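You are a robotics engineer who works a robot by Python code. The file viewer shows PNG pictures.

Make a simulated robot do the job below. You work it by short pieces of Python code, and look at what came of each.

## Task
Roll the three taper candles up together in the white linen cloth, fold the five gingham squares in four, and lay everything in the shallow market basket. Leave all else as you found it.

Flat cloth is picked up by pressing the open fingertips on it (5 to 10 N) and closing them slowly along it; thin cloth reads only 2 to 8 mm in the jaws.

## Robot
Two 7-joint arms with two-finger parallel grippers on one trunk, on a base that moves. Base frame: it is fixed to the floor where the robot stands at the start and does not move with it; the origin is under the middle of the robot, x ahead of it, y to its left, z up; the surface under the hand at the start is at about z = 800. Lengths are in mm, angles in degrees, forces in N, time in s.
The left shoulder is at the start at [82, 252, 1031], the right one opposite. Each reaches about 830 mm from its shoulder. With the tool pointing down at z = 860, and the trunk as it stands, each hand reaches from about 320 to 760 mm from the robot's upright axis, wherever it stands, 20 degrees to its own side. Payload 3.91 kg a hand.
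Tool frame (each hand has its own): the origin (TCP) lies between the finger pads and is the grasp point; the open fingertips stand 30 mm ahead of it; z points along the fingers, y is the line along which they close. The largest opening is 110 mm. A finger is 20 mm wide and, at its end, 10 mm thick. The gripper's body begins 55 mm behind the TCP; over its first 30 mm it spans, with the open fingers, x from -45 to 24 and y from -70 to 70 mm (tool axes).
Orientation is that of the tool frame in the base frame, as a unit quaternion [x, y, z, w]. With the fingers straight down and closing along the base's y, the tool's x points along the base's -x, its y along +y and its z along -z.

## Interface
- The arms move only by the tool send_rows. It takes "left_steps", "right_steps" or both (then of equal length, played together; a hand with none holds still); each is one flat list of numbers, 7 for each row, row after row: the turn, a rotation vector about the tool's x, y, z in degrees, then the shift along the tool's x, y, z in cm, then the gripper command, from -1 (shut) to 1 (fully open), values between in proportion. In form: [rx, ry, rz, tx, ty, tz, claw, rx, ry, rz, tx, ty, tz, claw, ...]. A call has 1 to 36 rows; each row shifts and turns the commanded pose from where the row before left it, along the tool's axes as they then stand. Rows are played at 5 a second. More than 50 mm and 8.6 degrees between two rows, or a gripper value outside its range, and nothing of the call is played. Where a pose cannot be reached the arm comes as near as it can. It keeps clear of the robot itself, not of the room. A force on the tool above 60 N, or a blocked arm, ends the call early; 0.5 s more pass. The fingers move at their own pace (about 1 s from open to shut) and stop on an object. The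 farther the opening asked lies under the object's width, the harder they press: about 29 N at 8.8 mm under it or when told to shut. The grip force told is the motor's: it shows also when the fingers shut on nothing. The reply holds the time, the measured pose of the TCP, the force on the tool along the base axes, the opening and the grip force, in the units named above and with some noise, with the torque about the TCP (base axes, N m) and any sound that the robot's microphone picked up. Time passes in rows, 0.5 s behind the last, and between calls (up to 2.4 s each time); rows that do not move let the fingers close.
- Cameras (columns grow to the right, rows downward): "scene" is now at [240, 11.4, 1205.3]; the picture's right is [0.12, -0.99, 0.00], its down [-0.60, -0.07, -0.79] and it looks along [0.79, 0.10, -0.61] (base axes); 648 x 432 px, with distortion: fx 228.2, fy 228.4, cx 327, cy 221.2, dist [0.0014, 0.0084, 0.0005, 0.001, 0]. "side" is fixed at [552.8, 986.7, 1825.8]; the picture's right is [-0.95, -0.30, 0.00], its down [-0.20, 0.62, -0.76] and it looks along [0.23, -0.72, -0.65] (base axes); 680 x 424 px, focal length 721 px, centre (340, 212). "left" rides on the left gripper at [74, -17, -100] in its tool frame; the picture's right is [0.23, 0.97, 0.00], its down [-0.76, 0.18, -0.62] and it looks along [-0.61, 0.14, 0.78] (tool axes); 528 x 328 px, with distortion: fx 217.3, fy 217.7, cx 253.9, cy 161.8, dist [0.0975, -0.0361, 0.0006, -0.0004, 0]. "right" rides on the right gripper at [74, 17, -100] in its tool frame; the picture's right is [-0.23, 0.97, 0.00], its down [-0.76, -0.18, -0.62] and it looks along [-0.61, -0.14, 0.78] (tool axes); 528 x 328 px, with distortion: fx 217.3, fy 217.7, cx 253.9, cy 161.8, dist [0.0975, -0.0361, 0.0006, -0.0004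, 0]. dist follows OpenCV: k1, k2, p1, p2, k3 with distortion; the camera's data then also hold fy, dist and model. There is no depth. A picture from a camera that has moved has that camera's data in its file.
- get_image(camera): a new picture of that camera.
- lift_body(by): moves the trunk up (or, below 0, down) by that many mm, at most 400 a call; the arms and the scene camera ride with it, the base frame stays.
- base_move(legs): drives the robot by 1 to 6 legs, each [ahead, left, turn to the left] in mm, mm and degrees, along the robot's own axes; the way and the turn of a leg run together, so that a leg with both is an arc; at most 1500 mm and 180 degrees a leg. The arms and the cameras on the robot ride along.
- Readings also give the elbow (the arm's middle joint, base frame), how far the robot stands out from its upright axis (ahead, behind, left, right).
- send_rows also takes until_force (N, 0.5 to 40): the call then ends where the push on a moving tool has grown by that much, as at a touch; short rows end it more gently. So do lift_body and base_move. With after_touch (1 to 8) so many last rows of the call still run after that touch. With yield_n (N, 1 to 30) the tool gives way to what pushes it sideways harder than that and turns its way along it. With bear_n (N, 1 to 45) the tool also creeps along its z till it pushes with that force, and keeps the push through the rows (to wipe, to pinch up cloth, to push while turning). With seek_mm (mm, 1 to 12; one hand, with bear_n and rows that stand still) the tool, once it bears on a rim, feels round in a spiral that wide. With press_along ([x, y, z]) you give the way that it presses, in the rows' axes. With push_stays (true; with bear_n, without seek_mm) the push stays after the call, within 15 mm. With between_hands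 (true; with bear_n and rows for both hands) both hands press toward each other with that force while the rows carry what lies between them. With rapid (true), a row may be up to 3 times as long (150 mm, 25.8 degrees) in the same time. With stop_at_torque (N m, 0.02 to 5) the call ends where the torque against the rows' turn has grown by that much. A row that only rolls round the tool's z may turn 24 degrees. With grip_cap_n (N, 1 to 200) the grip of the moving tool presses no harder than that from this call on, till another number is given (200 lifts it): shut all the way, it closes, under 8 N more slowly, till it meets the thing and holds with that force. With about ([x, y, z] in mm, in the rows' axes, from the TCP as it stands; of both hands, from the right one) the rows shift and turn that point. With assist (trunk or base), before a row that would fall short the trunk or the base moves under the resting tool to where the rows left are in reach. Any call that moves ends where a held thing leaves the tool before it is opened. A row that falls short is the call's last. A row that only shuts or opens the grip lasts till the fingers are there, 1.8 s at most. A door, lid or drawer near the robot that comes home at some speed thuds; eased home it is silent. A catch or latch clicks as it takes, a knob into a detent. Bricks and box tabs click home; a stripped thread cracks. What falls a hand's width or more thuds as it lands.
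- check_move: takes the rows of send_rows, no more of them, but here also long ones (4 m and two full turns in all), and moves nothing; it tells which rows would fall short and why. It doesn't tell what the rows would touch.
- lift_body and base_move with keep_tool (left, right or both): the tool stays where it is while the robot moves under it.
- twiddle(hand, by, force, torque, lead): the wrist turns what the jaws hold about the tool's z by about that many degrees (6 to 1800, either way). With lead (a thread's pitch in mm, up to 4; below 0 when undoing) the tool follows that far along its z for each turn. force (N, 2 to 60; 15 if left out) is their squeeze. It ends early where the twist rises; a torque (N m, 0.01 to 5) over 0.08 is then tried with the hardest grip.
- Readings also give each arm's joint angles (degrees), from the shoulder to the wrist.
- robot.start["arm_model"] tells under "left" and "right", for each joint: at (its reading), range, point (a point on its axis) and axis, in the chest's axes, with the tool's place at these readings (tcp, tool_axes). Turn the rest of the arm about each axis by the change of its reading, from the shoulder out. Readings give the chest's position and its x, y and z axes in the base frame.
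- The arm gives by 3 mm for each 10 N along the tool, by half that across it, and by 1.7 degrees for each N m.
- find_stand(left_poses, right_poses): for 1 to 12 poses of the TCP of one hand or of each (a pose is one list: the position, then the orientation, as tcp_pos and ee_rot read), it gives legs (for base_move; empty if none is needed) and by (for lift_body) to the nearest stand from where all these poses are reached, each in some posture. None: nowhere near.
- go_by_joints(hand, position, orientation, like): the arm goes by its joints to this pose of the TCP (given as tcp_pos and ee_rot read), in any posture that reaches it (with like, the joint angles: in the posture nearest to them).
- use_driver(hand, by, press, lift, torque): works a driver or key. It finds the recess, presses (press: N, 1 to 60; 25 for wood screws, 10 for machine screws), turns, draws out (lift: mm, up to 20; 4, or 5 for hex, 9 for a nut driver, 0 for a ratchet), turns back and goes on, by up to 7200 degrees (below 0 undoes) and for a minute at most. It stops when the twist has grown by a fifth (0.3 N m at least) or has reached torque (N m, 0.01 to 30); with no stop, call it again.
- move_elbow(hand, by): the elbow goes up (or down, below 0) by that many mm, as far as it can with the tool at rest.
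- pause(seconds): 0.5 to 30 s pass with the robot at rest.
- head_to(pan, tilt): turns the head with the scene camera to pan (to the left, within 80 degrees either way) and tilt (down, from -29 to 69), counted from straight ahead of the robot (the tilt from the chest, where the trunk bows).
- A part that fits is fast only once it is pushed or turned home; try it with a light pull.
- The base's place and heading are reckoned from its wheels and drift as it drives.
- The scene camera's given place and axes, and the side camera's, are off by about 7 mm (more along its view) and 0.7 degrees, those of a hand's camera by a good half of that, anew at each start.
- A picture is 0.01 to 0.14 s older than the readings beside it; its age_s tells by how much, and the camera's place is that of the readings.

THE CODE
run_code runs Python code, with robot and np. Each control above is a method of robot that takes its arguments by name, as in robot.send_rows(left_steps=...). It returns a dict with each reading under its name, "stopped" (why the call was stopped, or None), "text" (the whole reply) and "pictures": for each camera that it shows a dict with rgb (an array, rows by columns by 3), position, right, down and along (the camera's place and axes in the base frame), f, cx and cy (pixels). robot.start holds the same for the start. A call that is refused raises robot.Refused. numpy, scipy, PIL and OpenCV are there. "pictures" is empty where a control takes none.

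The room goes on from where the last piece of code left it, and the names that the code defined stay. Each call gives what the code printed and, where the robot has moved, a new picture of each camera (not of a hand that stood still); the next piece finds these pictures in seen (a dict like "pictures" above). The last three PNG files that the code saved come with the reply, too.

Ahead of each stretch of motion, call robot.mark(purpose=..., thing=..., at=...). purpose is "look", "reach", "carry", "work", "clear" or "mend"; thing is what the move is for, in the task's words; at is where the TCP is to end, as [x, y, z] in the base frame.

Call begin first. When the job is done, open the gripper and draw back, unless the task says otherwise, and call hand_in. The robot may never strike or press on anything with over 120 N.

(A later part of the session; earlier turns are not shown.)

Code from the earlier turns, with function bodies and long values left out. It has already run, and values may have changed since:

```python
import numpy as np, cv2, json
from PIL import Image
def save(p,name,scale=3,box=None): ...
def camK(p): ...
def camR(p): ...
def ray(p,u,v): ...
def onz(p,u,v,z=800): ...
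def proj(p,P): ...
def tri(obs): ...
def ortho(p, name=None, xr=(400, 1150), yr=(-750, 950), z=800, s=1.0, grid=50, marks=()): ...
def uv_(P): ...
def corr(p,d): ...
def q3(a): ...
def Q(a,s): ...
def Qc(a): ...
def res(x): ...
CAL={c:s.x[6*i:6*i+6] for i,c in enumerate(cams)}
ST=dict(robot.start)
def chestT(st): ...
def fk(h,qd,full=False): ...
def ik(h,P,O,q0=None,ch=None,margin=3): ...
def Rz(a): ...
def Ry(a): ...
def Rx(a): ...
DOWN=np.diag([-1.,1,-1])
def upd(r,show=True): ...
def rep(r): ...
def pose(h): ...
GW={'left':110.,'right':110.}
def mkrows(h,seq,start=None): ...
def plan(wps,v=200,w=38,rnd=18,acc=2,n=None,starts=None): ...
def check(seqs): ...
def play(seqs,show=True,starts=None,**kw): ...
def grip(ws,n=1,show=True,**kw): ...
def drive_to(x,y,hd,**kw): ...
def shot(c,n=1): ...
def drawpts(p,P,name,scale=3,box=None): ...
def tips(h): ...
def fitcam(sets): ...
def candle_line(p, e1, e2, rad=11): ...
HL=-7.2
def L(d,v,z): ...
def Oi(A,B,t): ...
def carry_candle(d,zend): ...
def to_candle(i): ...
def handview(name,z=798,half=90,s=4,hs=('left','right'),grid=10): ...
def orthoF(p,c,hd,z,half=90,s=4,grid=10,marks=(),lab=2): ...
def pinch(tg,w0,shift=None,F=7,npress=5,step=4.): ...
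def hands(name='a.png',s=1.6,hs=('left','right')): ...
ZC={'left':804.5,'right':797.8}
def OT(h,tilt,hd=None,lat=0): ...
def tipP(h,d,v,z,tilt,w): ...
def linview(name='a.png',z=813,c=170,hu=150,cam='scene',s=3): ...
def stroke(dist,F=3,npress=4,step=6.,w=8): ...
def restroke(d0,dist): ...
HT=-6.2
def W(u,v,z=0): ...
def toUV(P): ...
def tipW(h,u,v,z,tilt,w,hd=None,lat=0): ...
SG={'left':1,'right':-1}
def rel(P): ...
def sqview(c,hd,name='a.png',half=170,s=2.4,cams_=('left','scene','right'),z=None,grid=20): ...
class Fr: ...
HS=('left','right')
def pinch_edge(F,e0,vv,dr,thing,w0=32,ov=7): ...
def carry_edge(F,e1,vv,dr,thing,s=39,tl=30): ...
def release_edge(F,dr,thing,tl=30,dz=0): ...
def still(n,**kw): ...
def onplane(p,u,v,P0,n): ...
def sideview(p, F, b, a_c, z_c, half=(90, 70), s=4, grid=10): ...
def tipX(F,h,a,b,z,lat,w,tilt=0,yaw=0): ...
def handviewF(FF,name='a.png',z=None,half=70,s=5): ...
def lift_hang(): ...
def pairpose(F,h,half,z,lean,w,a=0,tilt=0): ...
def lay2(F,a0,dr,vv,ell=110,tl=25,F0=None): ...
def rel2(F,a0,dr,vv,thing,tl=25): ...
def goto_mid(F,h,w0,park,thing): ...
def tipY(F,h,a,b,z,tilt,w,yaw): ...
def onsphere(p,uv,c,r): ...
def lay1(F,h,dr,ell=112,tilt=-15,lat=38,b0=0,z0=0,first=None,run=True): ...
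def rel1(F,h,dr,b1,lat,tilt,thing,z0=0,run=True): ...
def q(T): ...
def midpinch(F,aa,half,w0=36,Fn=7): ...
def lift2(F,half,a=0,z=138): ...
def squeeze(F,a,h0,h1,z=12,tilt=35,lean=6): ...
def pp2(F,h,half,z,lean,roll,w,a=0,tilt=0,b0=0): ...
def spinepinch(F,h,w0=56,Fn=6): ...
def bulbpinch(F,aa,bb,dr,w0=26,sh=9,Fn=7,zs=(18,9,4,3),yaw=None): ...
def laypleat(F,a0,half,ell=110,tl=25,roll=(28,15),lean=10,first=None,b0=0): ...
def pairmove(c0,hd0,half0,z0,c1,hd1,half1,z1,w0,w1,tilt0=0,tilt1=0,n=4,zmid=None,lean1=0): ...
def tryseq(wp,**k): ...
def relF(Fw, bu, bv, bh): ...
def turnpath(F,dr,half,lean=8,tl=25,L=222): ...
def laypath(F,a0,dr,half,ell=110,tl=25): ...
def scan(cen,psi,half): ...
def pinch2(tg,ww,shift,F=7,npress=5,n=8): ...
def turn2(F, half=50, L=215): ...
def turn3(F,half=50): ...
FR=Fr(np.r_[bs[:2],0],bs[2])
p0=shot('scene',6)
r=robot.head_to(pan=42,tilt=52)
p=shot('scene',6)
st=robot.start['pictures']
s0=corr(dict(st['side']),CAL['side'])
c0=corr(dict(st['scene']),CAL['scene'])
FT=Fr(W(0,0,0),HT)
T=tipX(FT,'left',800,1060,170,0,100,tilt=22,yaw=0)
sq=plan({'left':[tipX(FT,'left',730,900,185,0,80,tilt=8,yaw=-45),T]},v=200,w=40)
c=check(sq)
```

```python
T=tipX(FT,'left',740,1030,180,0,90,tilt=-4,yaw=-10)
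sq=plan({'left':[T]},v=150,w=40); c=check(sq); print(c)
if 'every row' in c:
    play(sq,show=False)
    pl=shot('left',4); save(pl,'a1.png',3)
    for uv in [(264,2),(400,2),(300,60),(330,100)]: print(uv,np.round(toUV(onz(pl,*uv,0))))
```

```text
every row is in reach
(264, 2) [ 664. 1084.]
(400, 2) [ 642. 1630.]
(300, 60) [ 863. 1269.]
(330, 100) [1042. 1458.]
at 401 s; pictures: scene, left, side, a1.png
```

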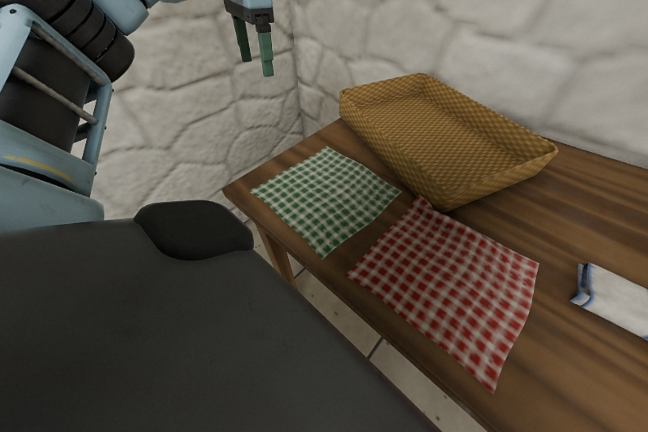

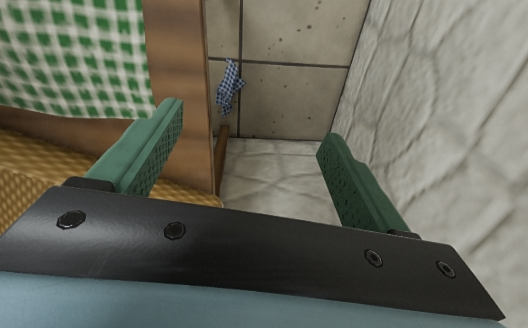

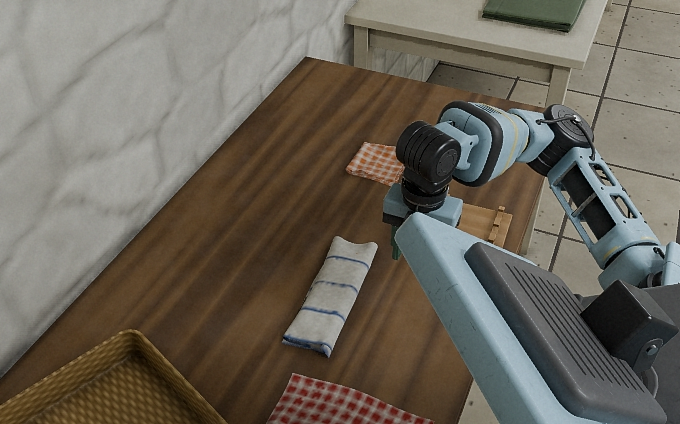

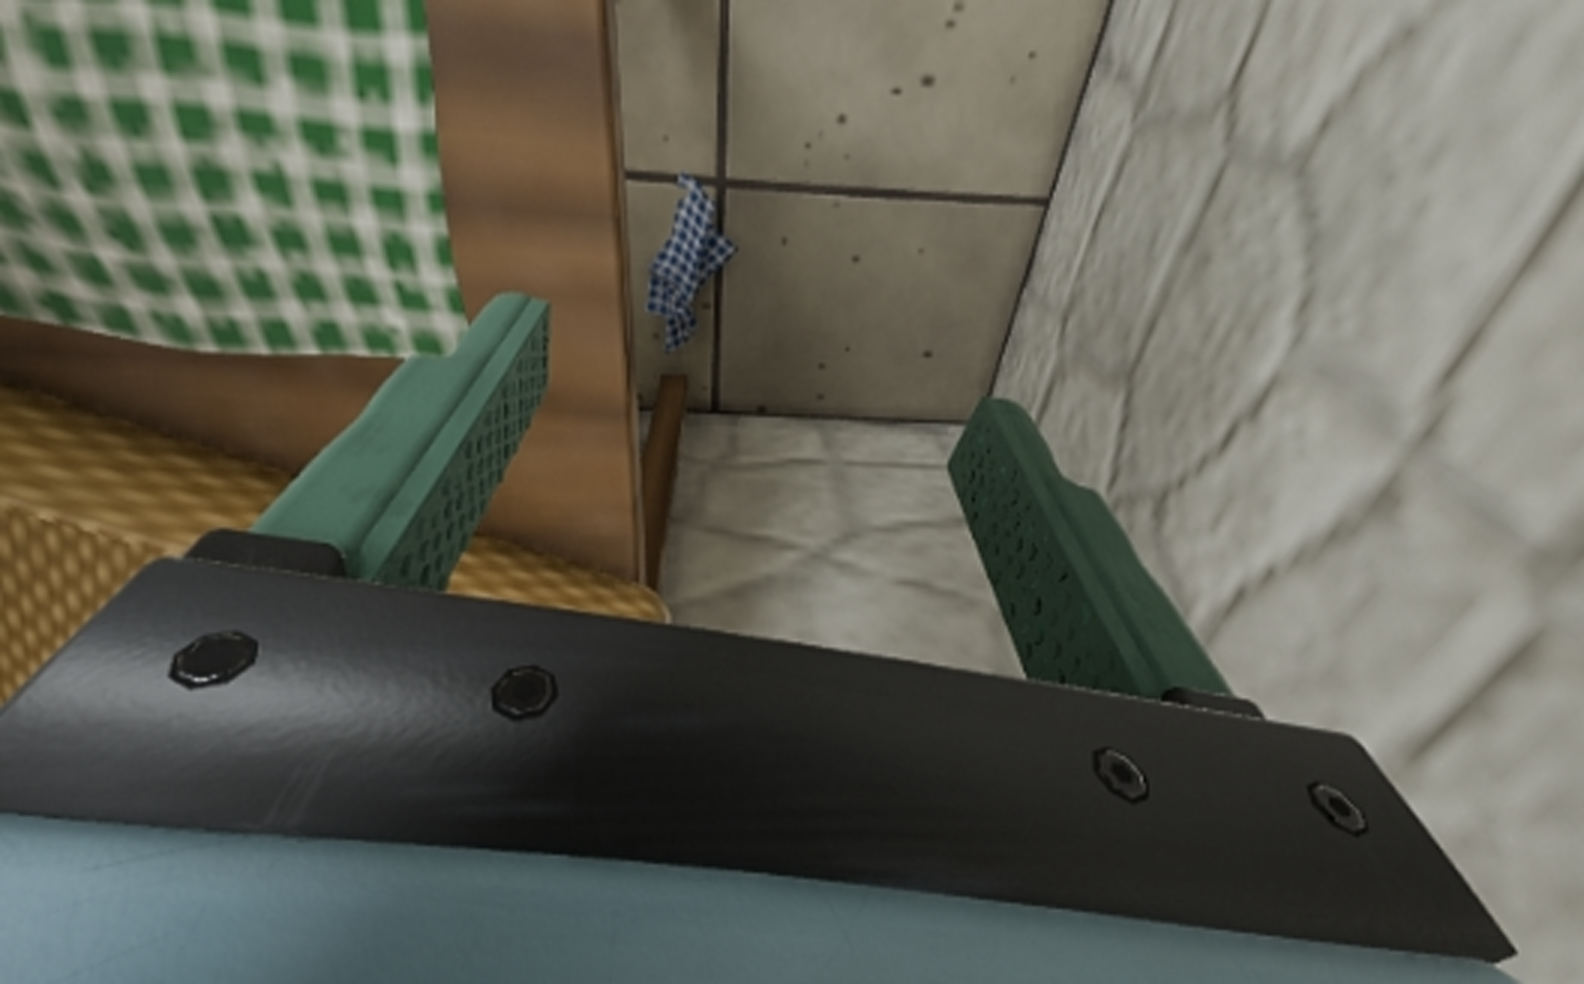

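```python
import inspect
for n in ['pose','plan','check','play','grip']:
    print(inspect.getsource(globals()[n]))
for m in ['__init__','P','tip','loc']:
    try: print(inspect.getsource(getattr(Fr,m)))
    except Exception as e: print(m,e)
print(ST)
print(HT,HL,SG,ZC,GW)
ps={k:shot(k,2) for k in ('scene','side','left')}
save(ps['scene'],'a.png',2.6); save(ps['side'],'b.png',2.4); save(ps['left'],'c.png',3)
```

```text
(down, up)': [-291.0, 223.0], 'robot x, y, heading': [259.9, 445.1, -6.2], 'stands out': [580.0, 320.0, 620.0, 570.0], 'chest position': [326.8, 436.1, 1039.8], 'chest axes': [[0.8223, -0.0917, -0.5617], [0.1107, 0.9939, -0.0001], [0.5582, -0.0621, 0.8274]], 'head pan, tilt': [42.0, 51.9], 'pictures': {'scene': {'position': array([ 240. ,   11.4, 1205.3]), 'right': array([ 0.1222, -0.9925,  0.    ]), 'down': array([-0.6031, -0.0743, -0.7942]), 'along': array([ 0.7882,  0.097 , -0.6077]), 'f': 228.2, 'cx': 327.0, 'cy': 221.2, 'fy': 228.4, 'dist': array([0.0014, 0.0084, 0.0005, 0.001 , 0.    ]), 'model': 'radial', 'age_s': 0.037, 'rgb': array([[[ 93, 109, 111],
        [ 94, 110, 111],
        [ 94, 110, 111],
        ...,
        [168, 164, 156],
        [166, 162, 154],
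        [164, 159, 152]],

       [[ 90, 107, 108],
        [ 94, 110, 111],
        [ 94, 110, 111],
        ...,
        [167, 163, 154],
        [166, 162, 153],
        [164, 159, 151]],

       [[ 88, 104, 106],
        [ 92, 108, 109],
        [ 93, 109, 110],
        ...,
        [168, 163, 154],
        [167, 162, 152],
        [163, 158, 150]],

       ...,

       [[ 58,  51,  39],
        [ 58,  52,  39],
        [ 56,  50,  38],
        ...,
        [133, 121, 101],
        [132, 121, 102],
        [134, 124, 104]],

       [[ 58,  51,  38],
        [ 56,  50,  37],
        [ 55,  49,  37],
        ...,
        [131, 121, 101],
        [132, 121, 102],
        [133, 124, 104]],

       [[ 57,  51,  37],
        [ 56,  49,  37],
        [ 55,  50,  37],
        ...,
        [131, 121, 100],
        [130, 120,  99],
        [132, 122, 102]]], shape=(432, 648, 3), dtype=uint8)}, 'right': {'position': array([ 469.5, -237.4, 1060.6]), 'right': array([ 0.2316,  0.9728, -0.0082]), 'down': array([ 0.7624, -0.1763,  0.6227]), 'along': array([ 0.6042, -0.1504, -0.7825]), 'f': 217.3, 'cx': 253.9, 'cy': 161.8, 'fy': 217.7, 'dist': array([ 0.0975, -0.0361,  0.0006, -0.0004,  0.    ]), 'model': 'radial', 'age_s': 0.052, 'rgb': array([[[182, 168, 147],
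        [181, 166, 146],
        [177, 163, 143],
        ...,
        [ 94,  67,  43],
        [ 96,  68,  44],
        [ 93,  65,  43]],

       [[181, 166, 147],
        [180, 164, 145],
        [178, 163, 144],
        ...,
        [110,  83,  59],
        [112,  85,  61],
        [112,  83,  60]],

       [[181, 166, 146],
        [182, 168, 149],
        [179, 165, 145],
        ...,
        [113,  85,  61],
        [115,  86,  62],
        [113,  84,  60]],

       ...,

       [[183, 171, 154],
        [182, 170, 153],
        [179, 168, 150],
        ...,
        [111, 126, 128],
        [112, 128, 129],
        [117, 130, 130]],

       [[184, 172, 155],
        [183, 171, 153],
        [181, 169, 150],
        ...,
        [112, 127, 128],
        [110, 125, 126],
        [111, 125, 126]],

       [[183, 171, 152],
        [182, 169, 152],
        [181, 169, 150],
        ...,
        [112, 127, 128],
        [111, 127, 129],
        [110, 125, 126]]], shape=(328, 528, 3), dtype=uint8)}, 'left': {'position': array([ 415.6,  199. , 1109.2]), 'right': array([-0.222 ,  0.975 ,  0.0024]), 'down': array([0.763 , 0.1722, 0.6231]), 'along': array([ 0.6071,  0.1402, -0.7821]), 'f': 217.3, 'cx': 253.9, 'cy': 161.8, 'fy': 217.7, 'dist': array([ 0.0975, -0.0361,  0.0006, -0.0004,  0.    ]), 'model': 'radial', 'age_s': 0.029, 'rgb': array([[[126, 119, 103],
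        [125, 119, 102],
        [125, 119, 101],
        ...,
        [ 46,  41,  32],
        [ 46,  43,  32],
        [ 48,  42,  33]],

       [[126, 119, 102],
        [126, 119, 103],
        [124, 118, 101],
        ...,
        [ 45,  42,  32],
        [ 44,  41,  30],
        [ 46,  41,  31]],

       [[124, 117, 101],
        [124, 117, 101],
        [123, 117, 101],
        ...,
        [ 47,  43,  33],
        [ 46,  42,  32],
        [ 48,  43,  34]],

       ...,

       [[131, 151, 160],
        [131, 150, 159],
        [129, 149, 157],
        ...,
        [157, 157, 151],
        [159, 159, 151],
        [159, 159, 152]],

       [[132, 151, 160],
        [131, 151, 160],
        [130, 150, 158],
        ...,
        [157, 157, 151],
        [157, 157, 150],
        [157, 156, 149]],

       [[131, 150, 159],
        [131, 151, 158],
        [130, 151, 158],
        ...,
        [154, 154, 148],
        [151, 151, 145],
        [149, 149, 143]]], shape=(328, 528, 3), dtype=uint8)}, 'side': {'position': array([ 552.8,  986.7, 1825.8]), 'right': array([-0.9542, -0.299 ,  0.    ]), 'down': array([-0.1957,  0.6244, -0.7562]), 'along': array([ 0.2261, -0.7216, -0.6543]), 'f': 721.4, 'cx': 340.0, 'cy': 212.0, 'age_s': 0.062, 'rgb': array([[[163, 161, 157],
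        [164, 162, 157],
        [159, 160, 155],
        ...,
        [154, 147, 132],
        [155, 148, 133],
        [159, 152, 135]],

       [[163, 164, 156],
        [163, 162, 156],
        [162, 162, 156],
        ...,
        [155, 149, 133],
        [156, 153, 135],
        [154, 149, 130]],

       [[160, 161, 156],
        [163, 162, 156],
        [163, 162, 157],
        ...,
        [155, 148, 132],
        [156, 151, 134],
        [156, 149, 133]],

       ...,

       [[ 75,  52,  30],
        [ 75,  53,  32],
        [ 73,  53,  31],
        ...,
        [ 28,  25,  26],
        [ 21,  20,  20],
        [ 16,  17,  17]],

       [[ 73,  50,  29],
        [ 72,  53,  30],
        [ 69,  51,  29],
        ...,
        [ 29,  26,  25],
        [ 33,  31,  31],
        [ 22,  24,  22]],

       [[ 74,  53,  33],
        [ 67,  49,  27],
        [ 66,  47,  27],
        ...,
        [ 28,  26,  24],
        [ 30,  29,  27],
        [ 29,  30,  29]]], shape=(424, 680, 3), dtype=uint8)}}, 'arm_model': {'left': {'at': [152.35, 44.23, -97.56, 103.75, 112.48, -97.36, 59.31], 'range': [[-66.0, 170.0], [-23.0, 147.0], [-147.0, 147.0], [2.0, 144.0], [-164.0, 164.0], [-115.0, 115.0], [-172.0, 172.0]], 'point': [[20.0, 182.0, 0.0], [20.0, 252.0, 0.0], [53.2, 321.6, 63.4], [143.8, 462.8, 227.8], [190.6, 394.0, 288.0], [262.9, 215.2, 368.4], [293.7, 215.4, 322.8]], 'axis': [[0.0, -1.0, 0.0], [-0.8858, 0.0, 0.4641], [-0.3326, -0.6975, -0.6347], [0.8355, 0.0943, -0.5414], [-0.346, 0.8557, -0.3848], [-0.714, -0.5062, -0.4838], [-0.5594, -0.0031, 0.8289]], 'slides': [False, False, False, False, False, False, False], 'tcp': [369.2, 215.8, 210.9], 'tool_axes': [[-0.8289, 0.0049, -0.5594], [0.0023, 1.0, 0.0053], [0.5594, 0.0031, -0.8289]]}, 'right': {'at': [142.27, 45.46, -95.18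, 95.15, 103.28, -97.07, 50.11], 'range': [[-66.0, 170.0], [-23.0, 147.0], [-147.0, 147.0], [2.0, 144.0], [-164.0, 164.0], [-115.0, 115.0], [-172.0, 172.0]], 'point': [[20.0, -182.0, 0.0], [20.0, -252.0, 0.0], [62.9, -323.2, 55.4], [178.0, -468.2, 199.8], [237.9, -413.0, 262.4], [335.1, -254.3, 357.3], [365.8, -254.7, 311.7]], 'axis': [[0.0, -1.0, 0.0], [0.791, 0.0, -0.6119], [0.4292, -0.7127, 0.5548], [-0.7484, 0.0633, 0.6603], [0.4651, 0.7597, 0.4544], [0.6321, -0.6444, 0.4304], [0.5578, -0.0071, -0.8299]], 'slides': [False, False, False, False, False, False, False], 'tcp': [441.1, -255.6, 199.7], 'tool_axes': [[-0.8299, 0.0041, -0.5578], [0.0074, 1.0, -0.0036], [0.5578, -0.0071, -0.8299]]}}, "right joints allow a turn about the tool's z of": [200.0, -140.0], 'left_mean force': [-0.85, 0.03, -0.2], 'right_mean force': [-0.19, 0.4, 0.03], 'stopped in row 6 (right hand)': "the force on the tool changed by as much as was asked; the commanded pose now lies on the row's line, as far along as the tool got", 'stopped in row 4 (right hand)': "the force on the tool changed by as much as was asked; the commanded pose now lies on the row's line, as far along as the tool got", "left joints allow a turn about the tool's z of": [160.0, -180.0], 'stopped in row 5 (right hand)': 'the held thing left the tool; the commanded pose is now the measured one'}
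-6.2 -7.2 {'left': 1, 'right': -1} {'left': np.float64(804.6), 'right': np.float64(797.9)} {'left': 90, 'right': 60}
at 401 s; pictures: a.png, b.png, c.png
```

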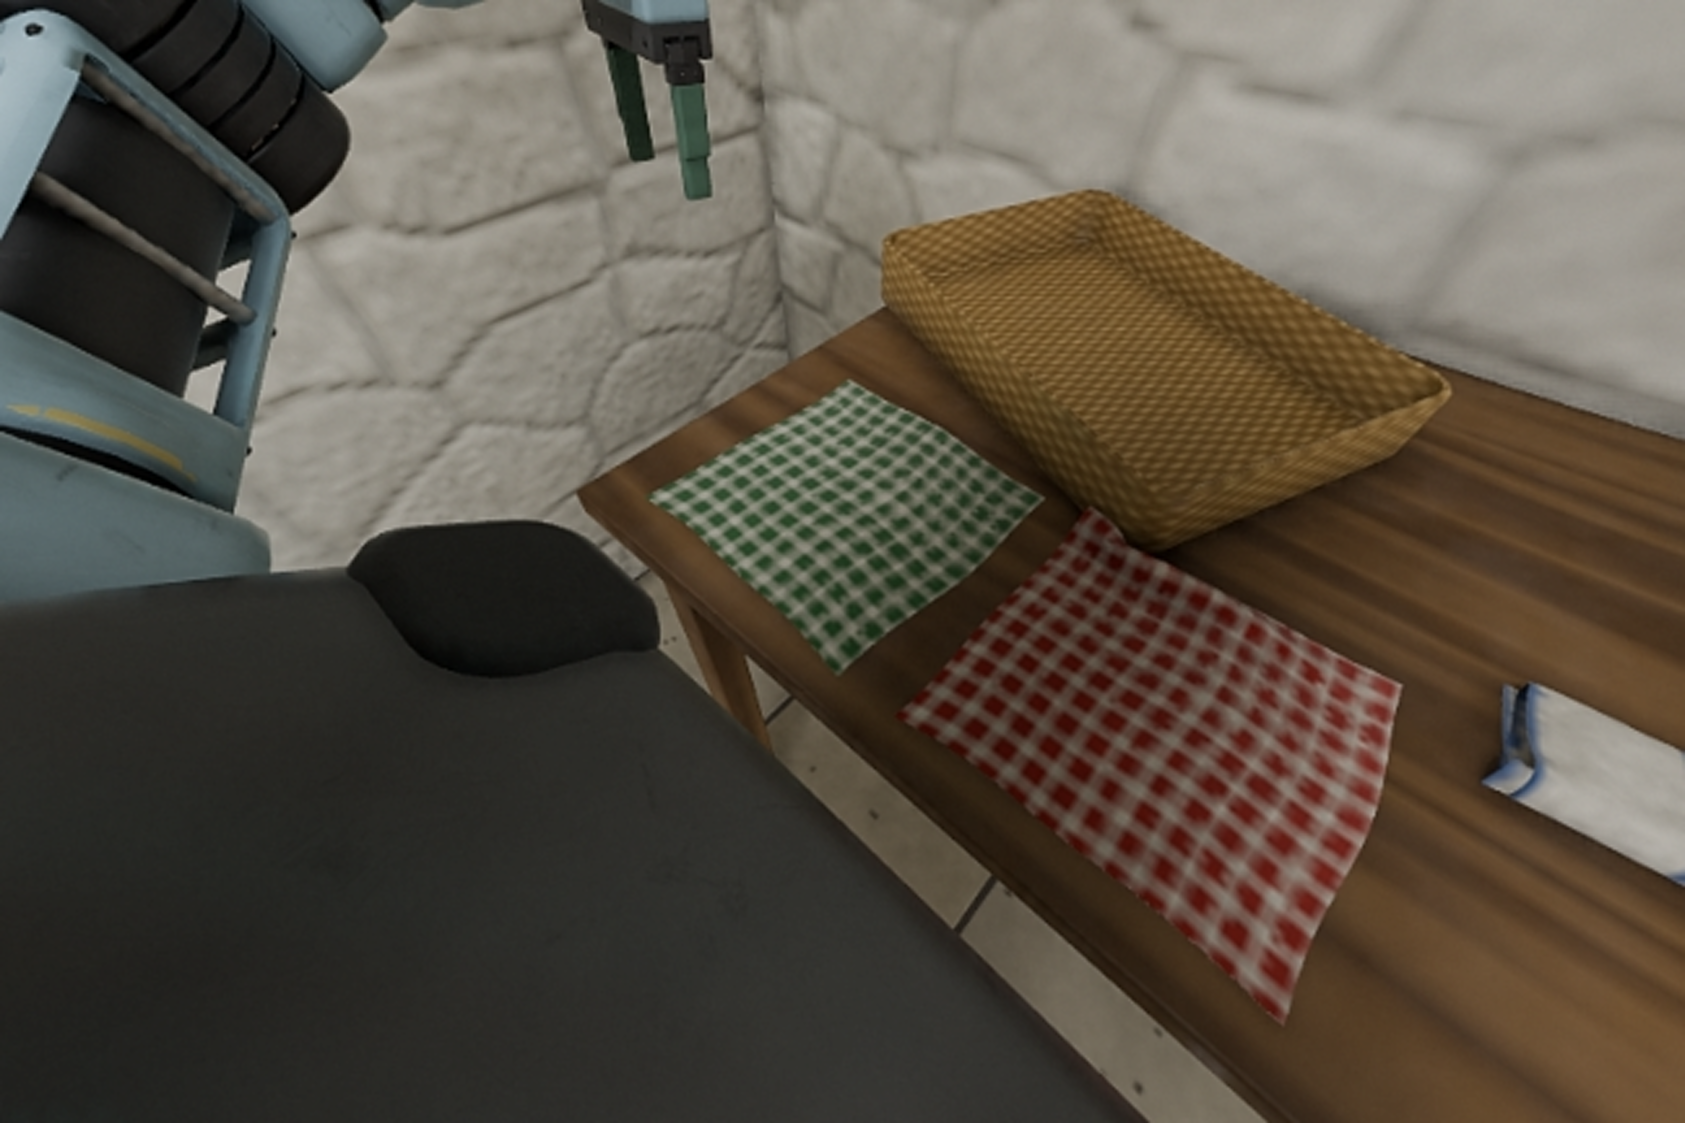

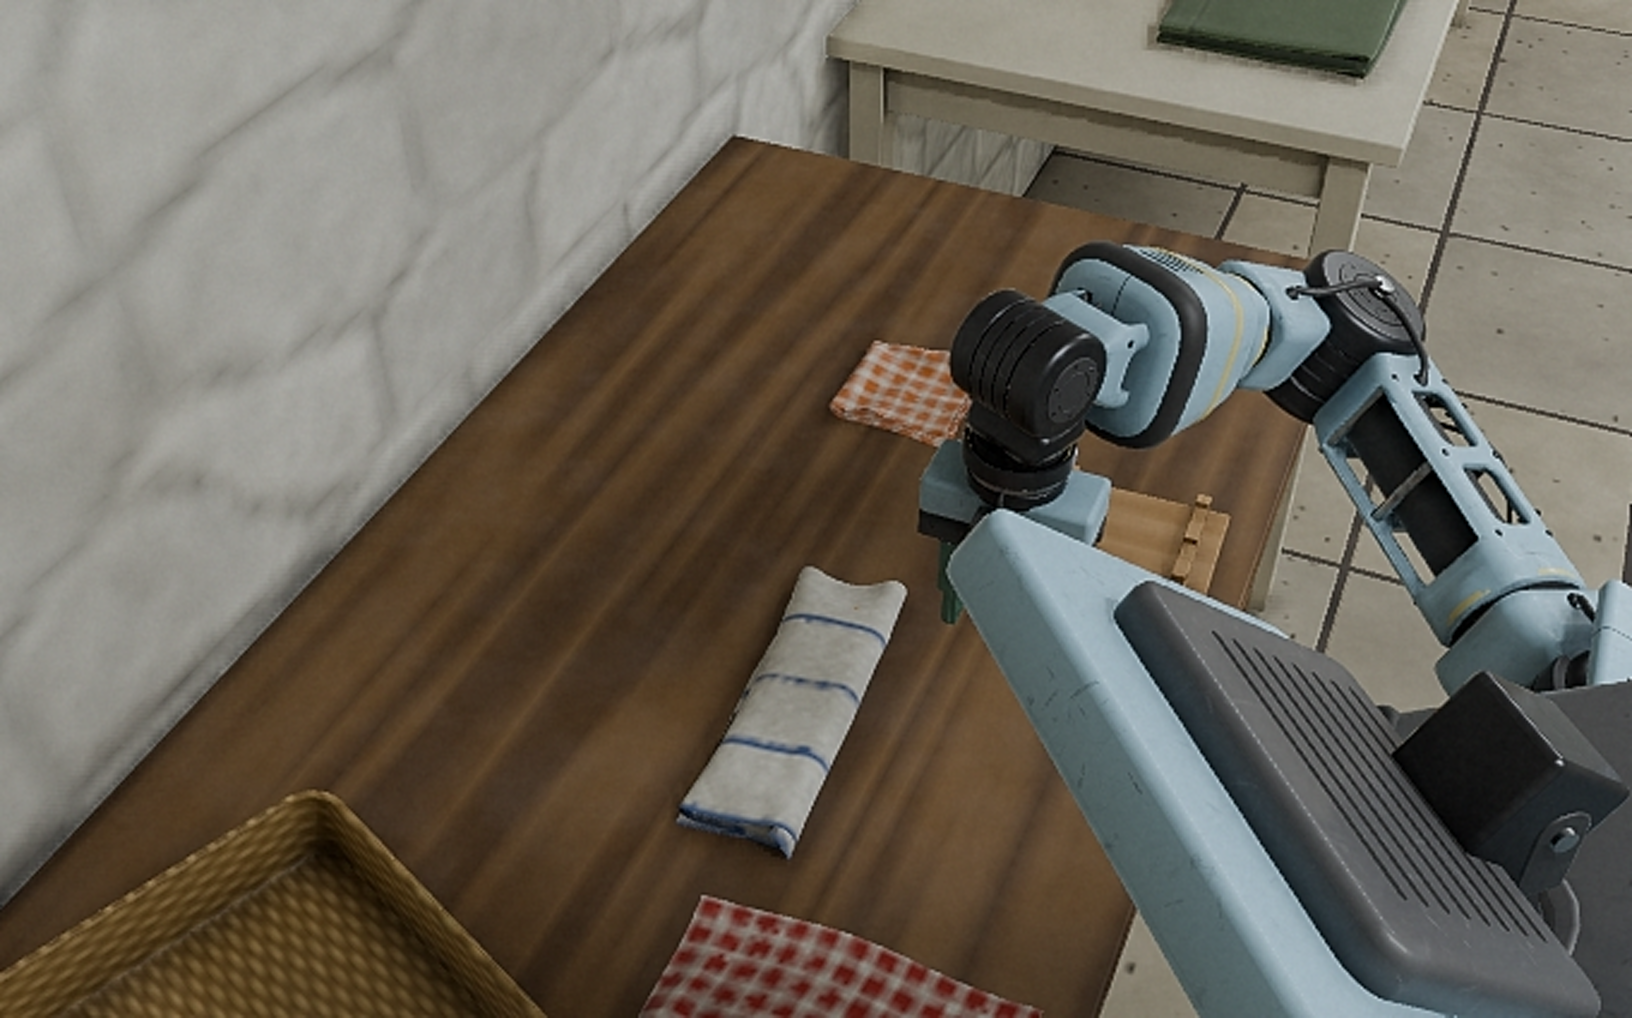

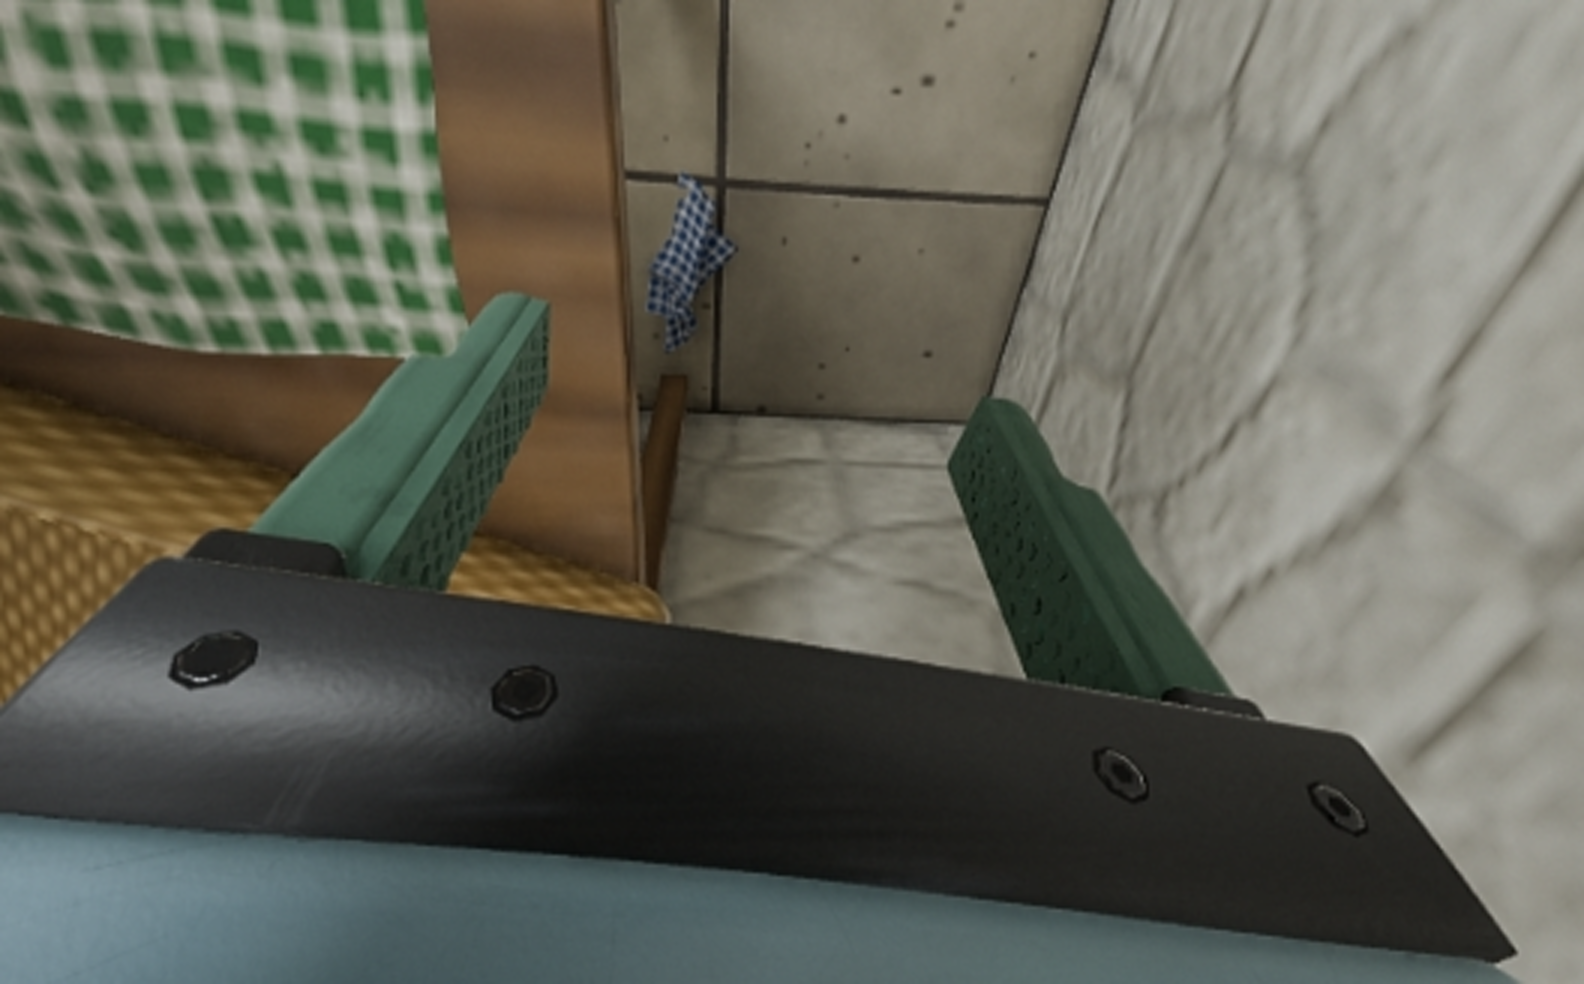

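```python
pl=ps['left']
for nm,(x,y) in dict(nearcorner=(683,176),c2=(712,205),tip=(736,248),leftc=(648,312),far=(668,350),far2=(692,330),mid=(685,265),legfootL=(662,377),legfootR=(687,377),wallback=(800,415),wallleft=(1048,200),wallleft2=(992,395)).items():
    print(nm,toUV(onz(pl,x/3,y/3,0)).round())
print({k:v for k,v in ST.items() if k not in('pictures','arm_model')})
```

```text
nearcorner [875. 934.]
c2 [913. 979.]
tip [ 975. 1018.]
leftc [1090.  870.]
far [1158.  902.]
far2 [1118.  945.]
mid [1007.  935.]
legfootL [1211.  889.]
legfootR [1209.  935.]
wallback [1278. 1152.]
wallleft [ 883. 1506.]
wallleft2 [1220. 1510.]
{'stopped': None, 'text': 'time: 0.0\nleft_tcp_pos: [489.5, 216.0, 1009.6]\nleft_ee_rot: [0.003, 1.0, 0.002, -0.001]\nleft_wrist_force: [0.0, 0.0, 0.0]\nleft_ft_torque: [0.0, 0.0, 0.0]\nleft_gripper_width: 110.1\nleft_finger_force: 0.0\nleft_joint angles: [152.3, 44.2, -97.6, 103.7, 112.5, -97.4, 59.3]\nleft_elbow: [312.1, 462.9, 1150.1]\nright_tcp_pos: [542.8, -255.7, 959.9]\nright_ee_rot: [0.002, 1.0, -0.003, -0.002]\nright_wrist_force: [0.0, 0.0, 0.0]\nright_ft_torque: [0.0, 0.0, 0.0]\nright_gripper_width: 110.1\nright_finger_force: 0.1\nright_joint angles: [142.3, 45.5, -95.2, 95.2, 103.3, -97.1, 50.1]\nright_elbow: [324.9, -467.9, 1107.1]\ntrunk travel left (down, up): [-291.0, 223.0]\nrobot x, y, heading: [-4.0, -0.2, 0.1]\nstands out: [590.0, 320.0, 530.0, 540.0]\nchest position: [65.5, -0.1, 1041.6]\nchest axes: [[0.8283, 0.0, -0.5602], [0.0, 1.0, 0.0], [0.5602, 0.0, 0.8283]]\nhead pan, tilt: [7.0, 37.4]', 'time': 401.5, 'left_tcp_pos': [848.4, 943.0, 1015.0], 'left_ee_rot': [0.138, 0.99, 0.007, -0.034], 'left_wrist_force': [-0.6, -0.7, -0.3], 'left_ft_torque': [0.1, -0.07, -0.01], 'left_gripper_width': 90.2, 'left_finger_force': 0.1, 'left_joint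 angles': [145.9, 61.8, -91.3, 62.3, 89.9, -114.5, -9.5], 'left_elbow': [572.1, 943.0, 1096.1], 'right_tcp_pos': [680.6, 148.8, 1017.9], 'right_ee_rot': [-0.67, 0.742, 0.003, 0.0], 'right_wrist_force': [-0.2, 0.2, 0.0], 'right_ft_torque': [-0.02, -0.04, -0.01], 'right_gripper_width': 58.4, 'right_finger_force': 0.1, 'right_joint angles': [143.2, 51.9, -81.3, 111.8, 110.7, -107.0, -26.5], 'right_elbow': [501.9, -82.0, 1107.2], 'trunk travel left (down, up)': [-291.0, 223.0], 'robot x, y, heading': [259.9, 445.1, -6.2], 'stands out': [580.0, 320.0, 620.0, 570.0], 'chest position': [326.8, 436.1, 1039.8], 'chest axes': [[0.8223, -0.0917, -0.5617], [0.1107, 0.9939, -0.0001], [0.5582, -0.0621, 0.8274]], 'head pan, tilt': [42.0, 51.9], "right joints allow a turn about the tool's z of": [200.0, -140.0], 'left_mean force': [-0.85, 0.03, -0.2], 'right_mean force': [-0.19, 0.4, 0.03], 'stopped in row 6 (right hand)': "the force on the tool changed by as much as was asked; the commanded pose now lies on the row's line, as far along as the tool got", 'stopped in row 4 (right hand)': "the force on the tool changed by as much as was asked; the commanded pose now lies on the row's line, as far along as the tool got", "left joints allow a turn about the tool's z of": [160.0, -180.0], 'stopped in row 5 (right hand)': 'the held thing left the tool; the commanded pose is now the measured one'}
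at 401 s; pictures: none, as the robot has not moved
```

```python
for h in HS:
  for tilt in (0,15,30,45):
    for hd in (HT,):
        T=(W(900,950,4)-(Rz(hd)@Ry(-tilt)@DOWN)[:,2]*30,Rz(hd)@Ry(-tilt)@DOWN,0)
        try:
            r=robot.find_stand(**{h+'_poses':[q(T)]})
            print(h,tilt,{k:v for k,v in r.items() if k not in('pictures',)})
        except Exception as e: print(h,tilt,e)
```

```text
left 0 {'stopped': None, 'text': 'legs: None\nby: None', 'legs': None, 'by': None}
left 15 {'stopped': None, 'text': 'legs: None\nby: None', 'legs': None, 'by': None}
left 30 {'stopped': None, 'text': 'legs: None\nby: None', 'legs': None, 'by': None}
left 45 {'stopped': None, 'text': 'legs: None\nby: None', 'legs': None, 'by': None}
right 0 {'stopped': None, 'text': 'legs: None\nby: None', 'legs': None, 'by': None}
right 15 {'stopped': None, 'text': 'legs: None\nby: None', 'legs': None, 'by': None}
right 30 {'stopped': None, 'text': 'legs: None\nby: None', 'legs': None, 'by': None}
right 45 {'stopped': None, 'text': 'legs: None\nby: None', 'legs': None, 'by': None}
at 401 s; pictures: scene, side
```

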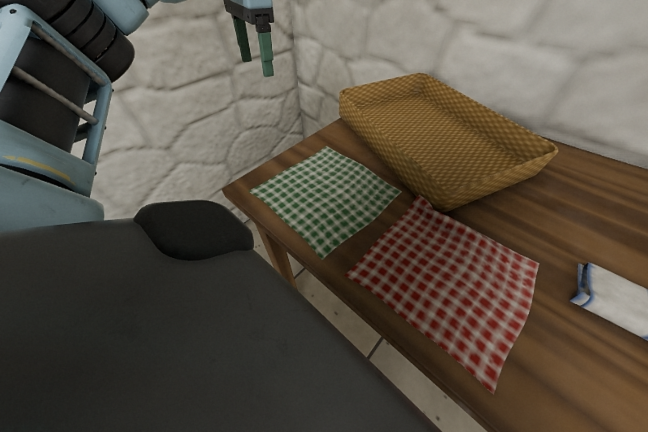

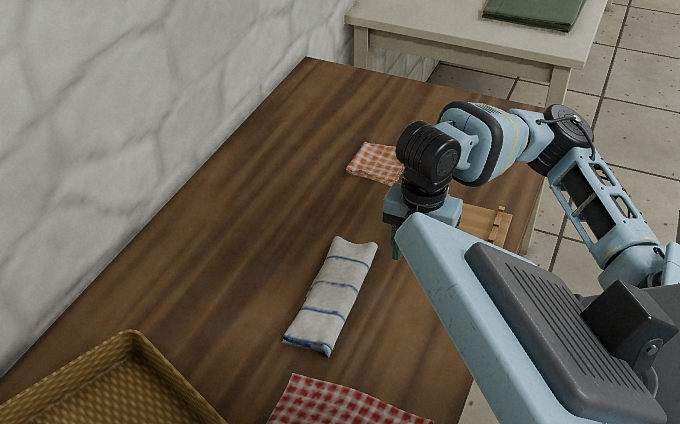

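```python
def fs(h,P,O):
    r=robot.find_stand(**{h+'_poses':[q((P,O))]}); return r['legs'],r['by']
for (u,v) in ((0,400),(900,950),(900,1200)):
  for z in (4,50,100,200,300,400):
    out=[]
    for tilt in (0,25):
        O=Rz(HT)@Ry(-tilt)@DOWN
        out.append(fs('left',W(u,v,z)-O[:,2]*30,O))
    print(u,v,z,out)
```

```text
0 400 4 [([[-375.0, -375.0, 0.0]], -200.0), (None, None)]
0 400 50 [([[-375.0, -375.0, 0.0]], -200.0), ([[-450.0, -375.0, 0.0]], -200.0)]
0 400 100 [([[-225.0, -300.0, 0.0]], -200.0), ([[-375.0, -300.0, 0.0]], -200.0)]
0 400 200 [([[-75.0, -300.0, 0.0]], -200.0), ([[-150.0, -225.0, 0.0]], -200.0)]
0 400 300 [([[-75.0, -300.0, 0.0]], -100.0), ([[-150.0, -300.0, 0.0]], -100.0)]
0 400 400 [([[75.0, -225.0, 0.0]], -100.0), ([[0.0, -150.0, 0.0], [0.0, 0.0, 15.0]], -100.0)]
900 950 4 [(None, None), (None, None)]
900 950 50 [(None, None), (None, None)]
900 950 100 [(None, None), (None, None)]
900 950 200 [([[0.0, 300.0, 0.0], [0.0, 0.0, -60.0]], -200.0), ([[0.0, 225.0, 0.0], [0.0, 0.0, -15.0]], -200.0)]
900 950 300 [([[0.0, 300.0, 0.0], [0.0, 0.0, -60.0]], -200.0), ([[0.0, 225.0, 0.0], [0.0, 0.0, -15.0]], -200.0)]
900 950 400 [([[150.0, 150.0, 0.0]], -100.0), ([[150.0, 75.0, 0.0]], -100.0)]
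900 1200 4 [(None, None), (None, None)]
900 1200 50 [(None, None), (None, None)]
900 1200 100 [(None, None), (None, None)]
900 1200 200 [(None, None), (None, None)]
900 1200 300 [(None, None), ([[0.0, 300.0, 0.0], [0.0, 0.0, -15.0]], -200.0)]
900 1200 400 [([[0.0, 300.0, 0.0], [0.0, 0.0, -15.0]], -200.0), ([[0.0, 300.0, 0.0], [0.0, 0.0, -15.0]], -200.0)]
at 401 s; pictures: scene, side
```

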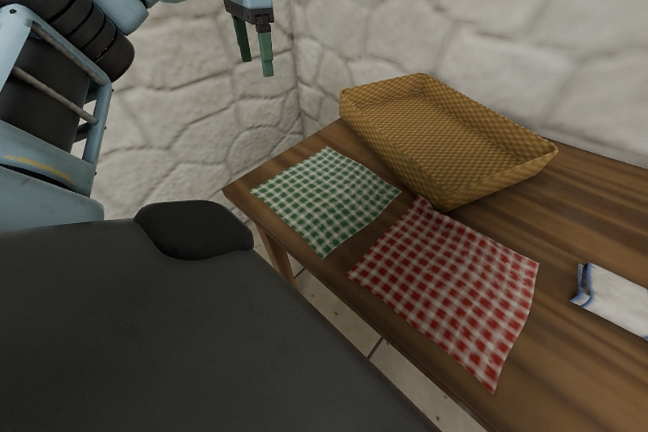

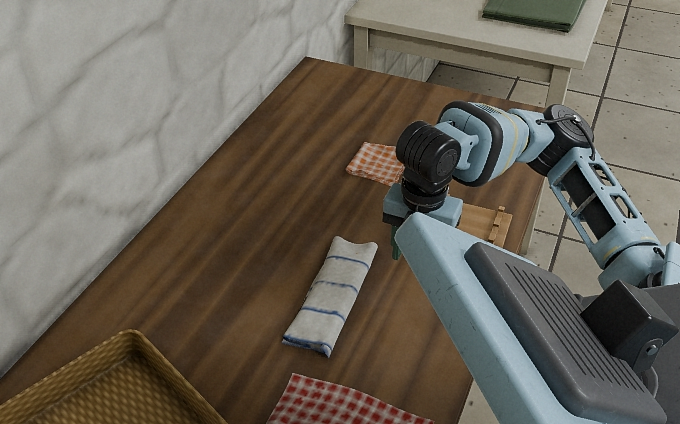

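```python
p=shot('scene',3); psd=shot('side',3)
c=W(1030,716)
Image.fromarray(orthoF(p,c,HT-23,877,(220,300),2.2,20,lab=2)).save('a.png')
Image.fromarray(orthoF(psd,c,HT-23,877,(220,300),2.2,20,lab=2)).save('b.png')
print(FT.c if hasattr(FT,'c') else vars(FT), FT.hd, vars(FR))
```

```text
[0. 0. 0.] -6.2 {'c': array([260., 445.,   0.]), 'hd': np.float64(-6.1), 'eu': array([ 0.99433794, -0.10626407, -0.        ]), 'ev': array([0.10626407, 0.99433794, 0.        ])}
at 401 s; pictures: a.png, b.png
```

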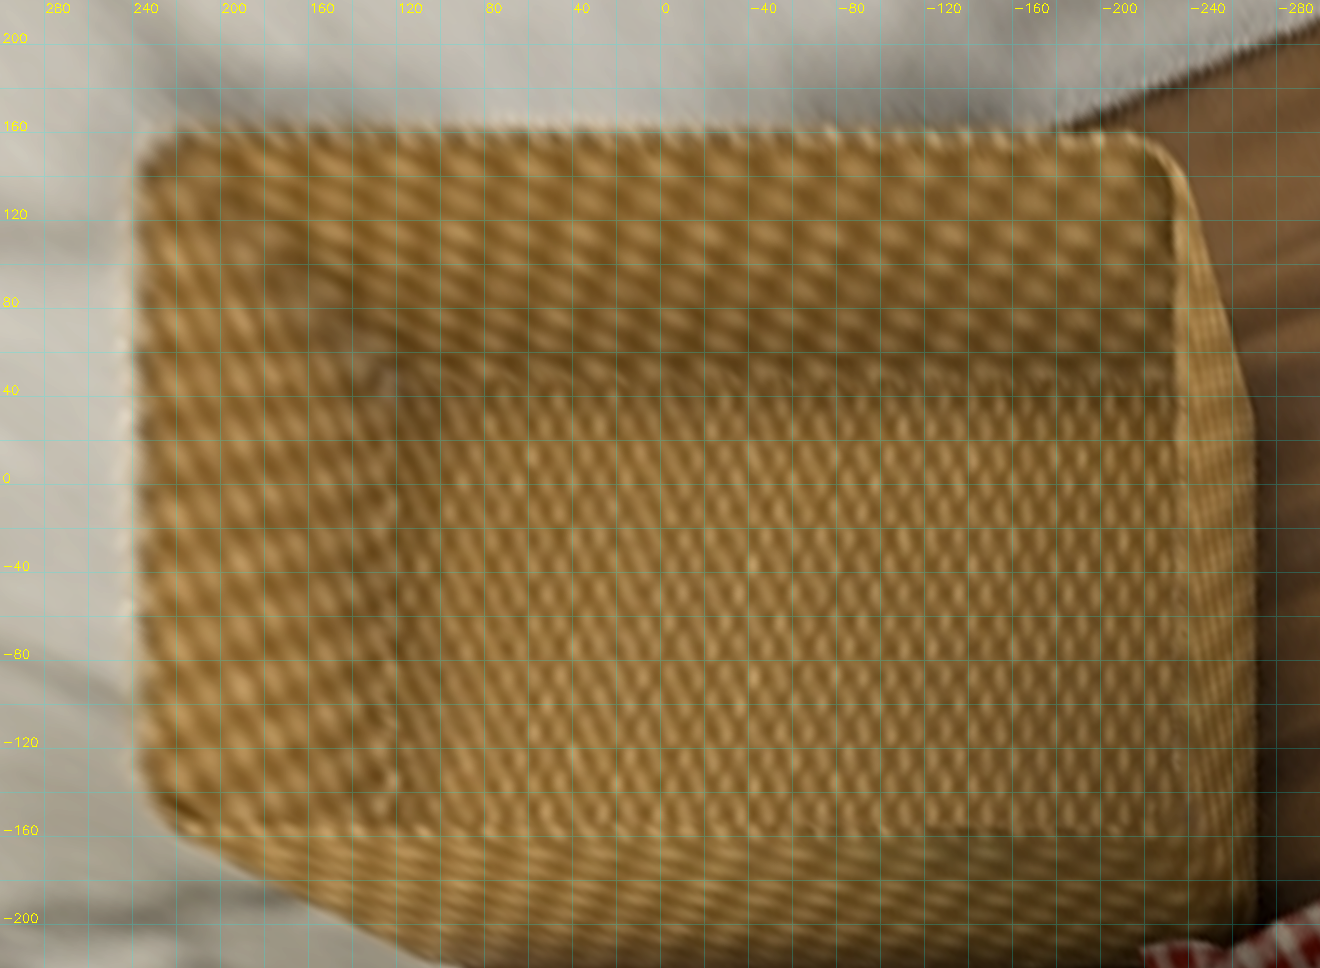

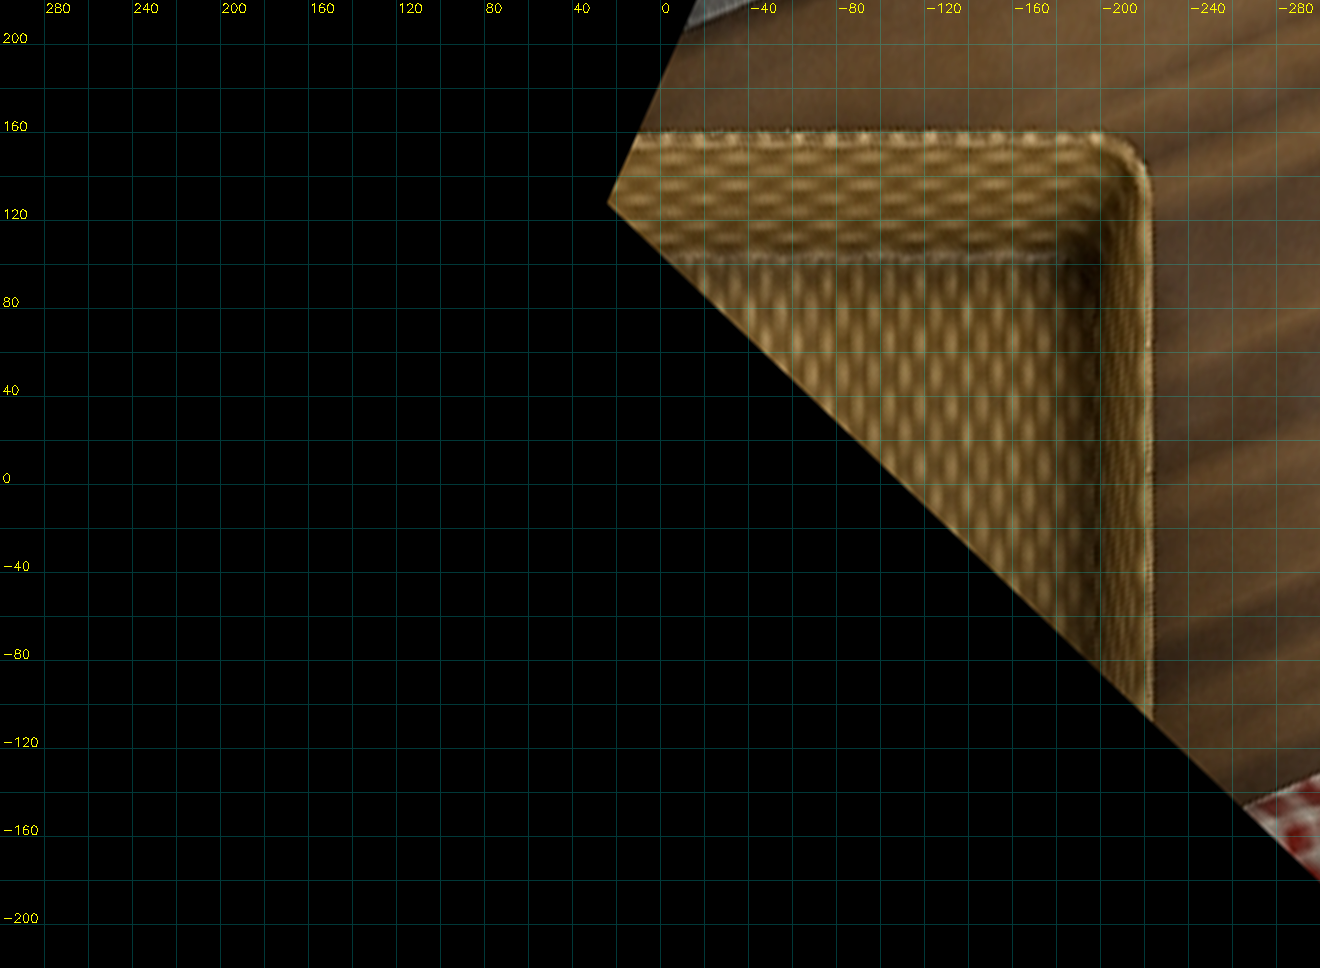

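```python
FB=Fr(W(1030,716),HT-23)
B=W(362,740); x0,y0,h0=ST['robot x, y, heading']; dB=np.array([B[0]-x0,B[1]-y0,0])
def sh(T,d): return (T[0]+d,T[1],T[2])
pre={h:pp2(FB,h,130,165,0,0,50,a=-168,tilt=7) for h in HS}
robot.mark(purpose='mend',thing='basket (pushed out of place)',at=list(pre['left'][0]))
sq=plan({h:[sh(pre[h],-dB)] for h in HS},v=260,w=45); print(len(sq['left']),check(sq))
for h in HS: print(h,[ (toUV(s[0]).round().tolist(),round(s[0][2])) for s in sq[h][::3]])
```

```text
13 every row is in reach
left [([743.0, 1014.0], 1014), ([750.0, 915.0], 1011), ([758.0, 814.0], 1007), ([765.0, 714.0], 1003), ([771.0, 633.0], 999)]
right [([661.0, 228.0], 1017), ([663.0, 271.0], 1011), ([665.0, 315.0], 1004), ([668.0, 359.0], 998), ([670.0, 394.0], 993)]
at 401 s; pictures: scene, side
```

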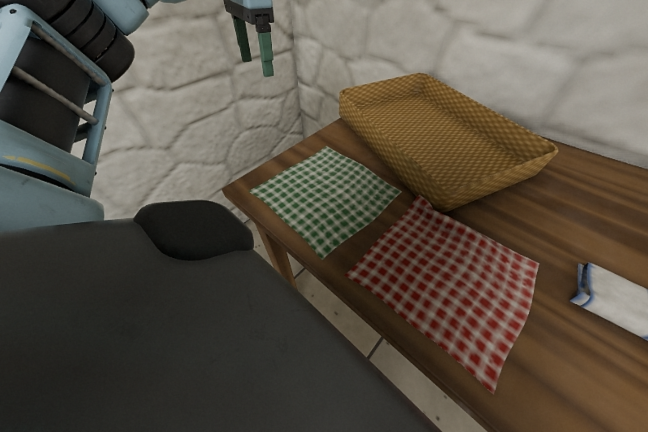

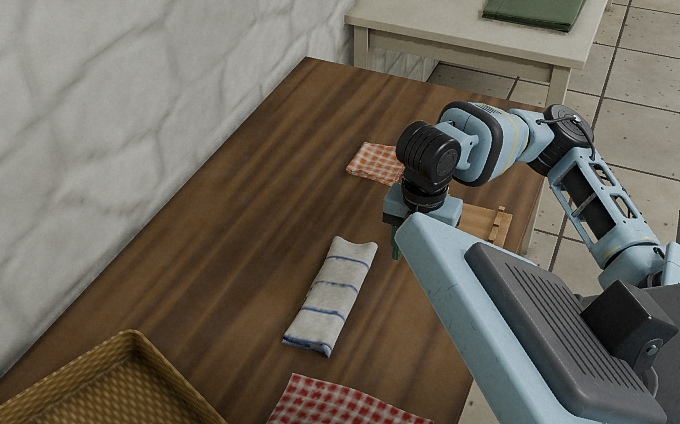

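```python
play(sq,show=False)
upd(robot.head_to(pan=0,tilt=52),False)
drive_to(B[0],B[1],HT)
ps=sqview(FB.P(-150,0,0),FB.hd,'a.png',half=(110,220),s=1.5,z={'left':880,'right':873,'scene':877})
save(ps['scene'],'b.png',2.4)
```

```text
Traceback (most recent call last):
  File "code131", line 1, in <module>
    play(sq,show=False)
    ~~~~^^^^^^^^^^^^^^^
  File "code6", line 65, in play
    r=robot.send_rows(**a,**kw)
Refused: row 3 steps farther than a row can; nothing moved
at 401 s; pictures: scene, side
```

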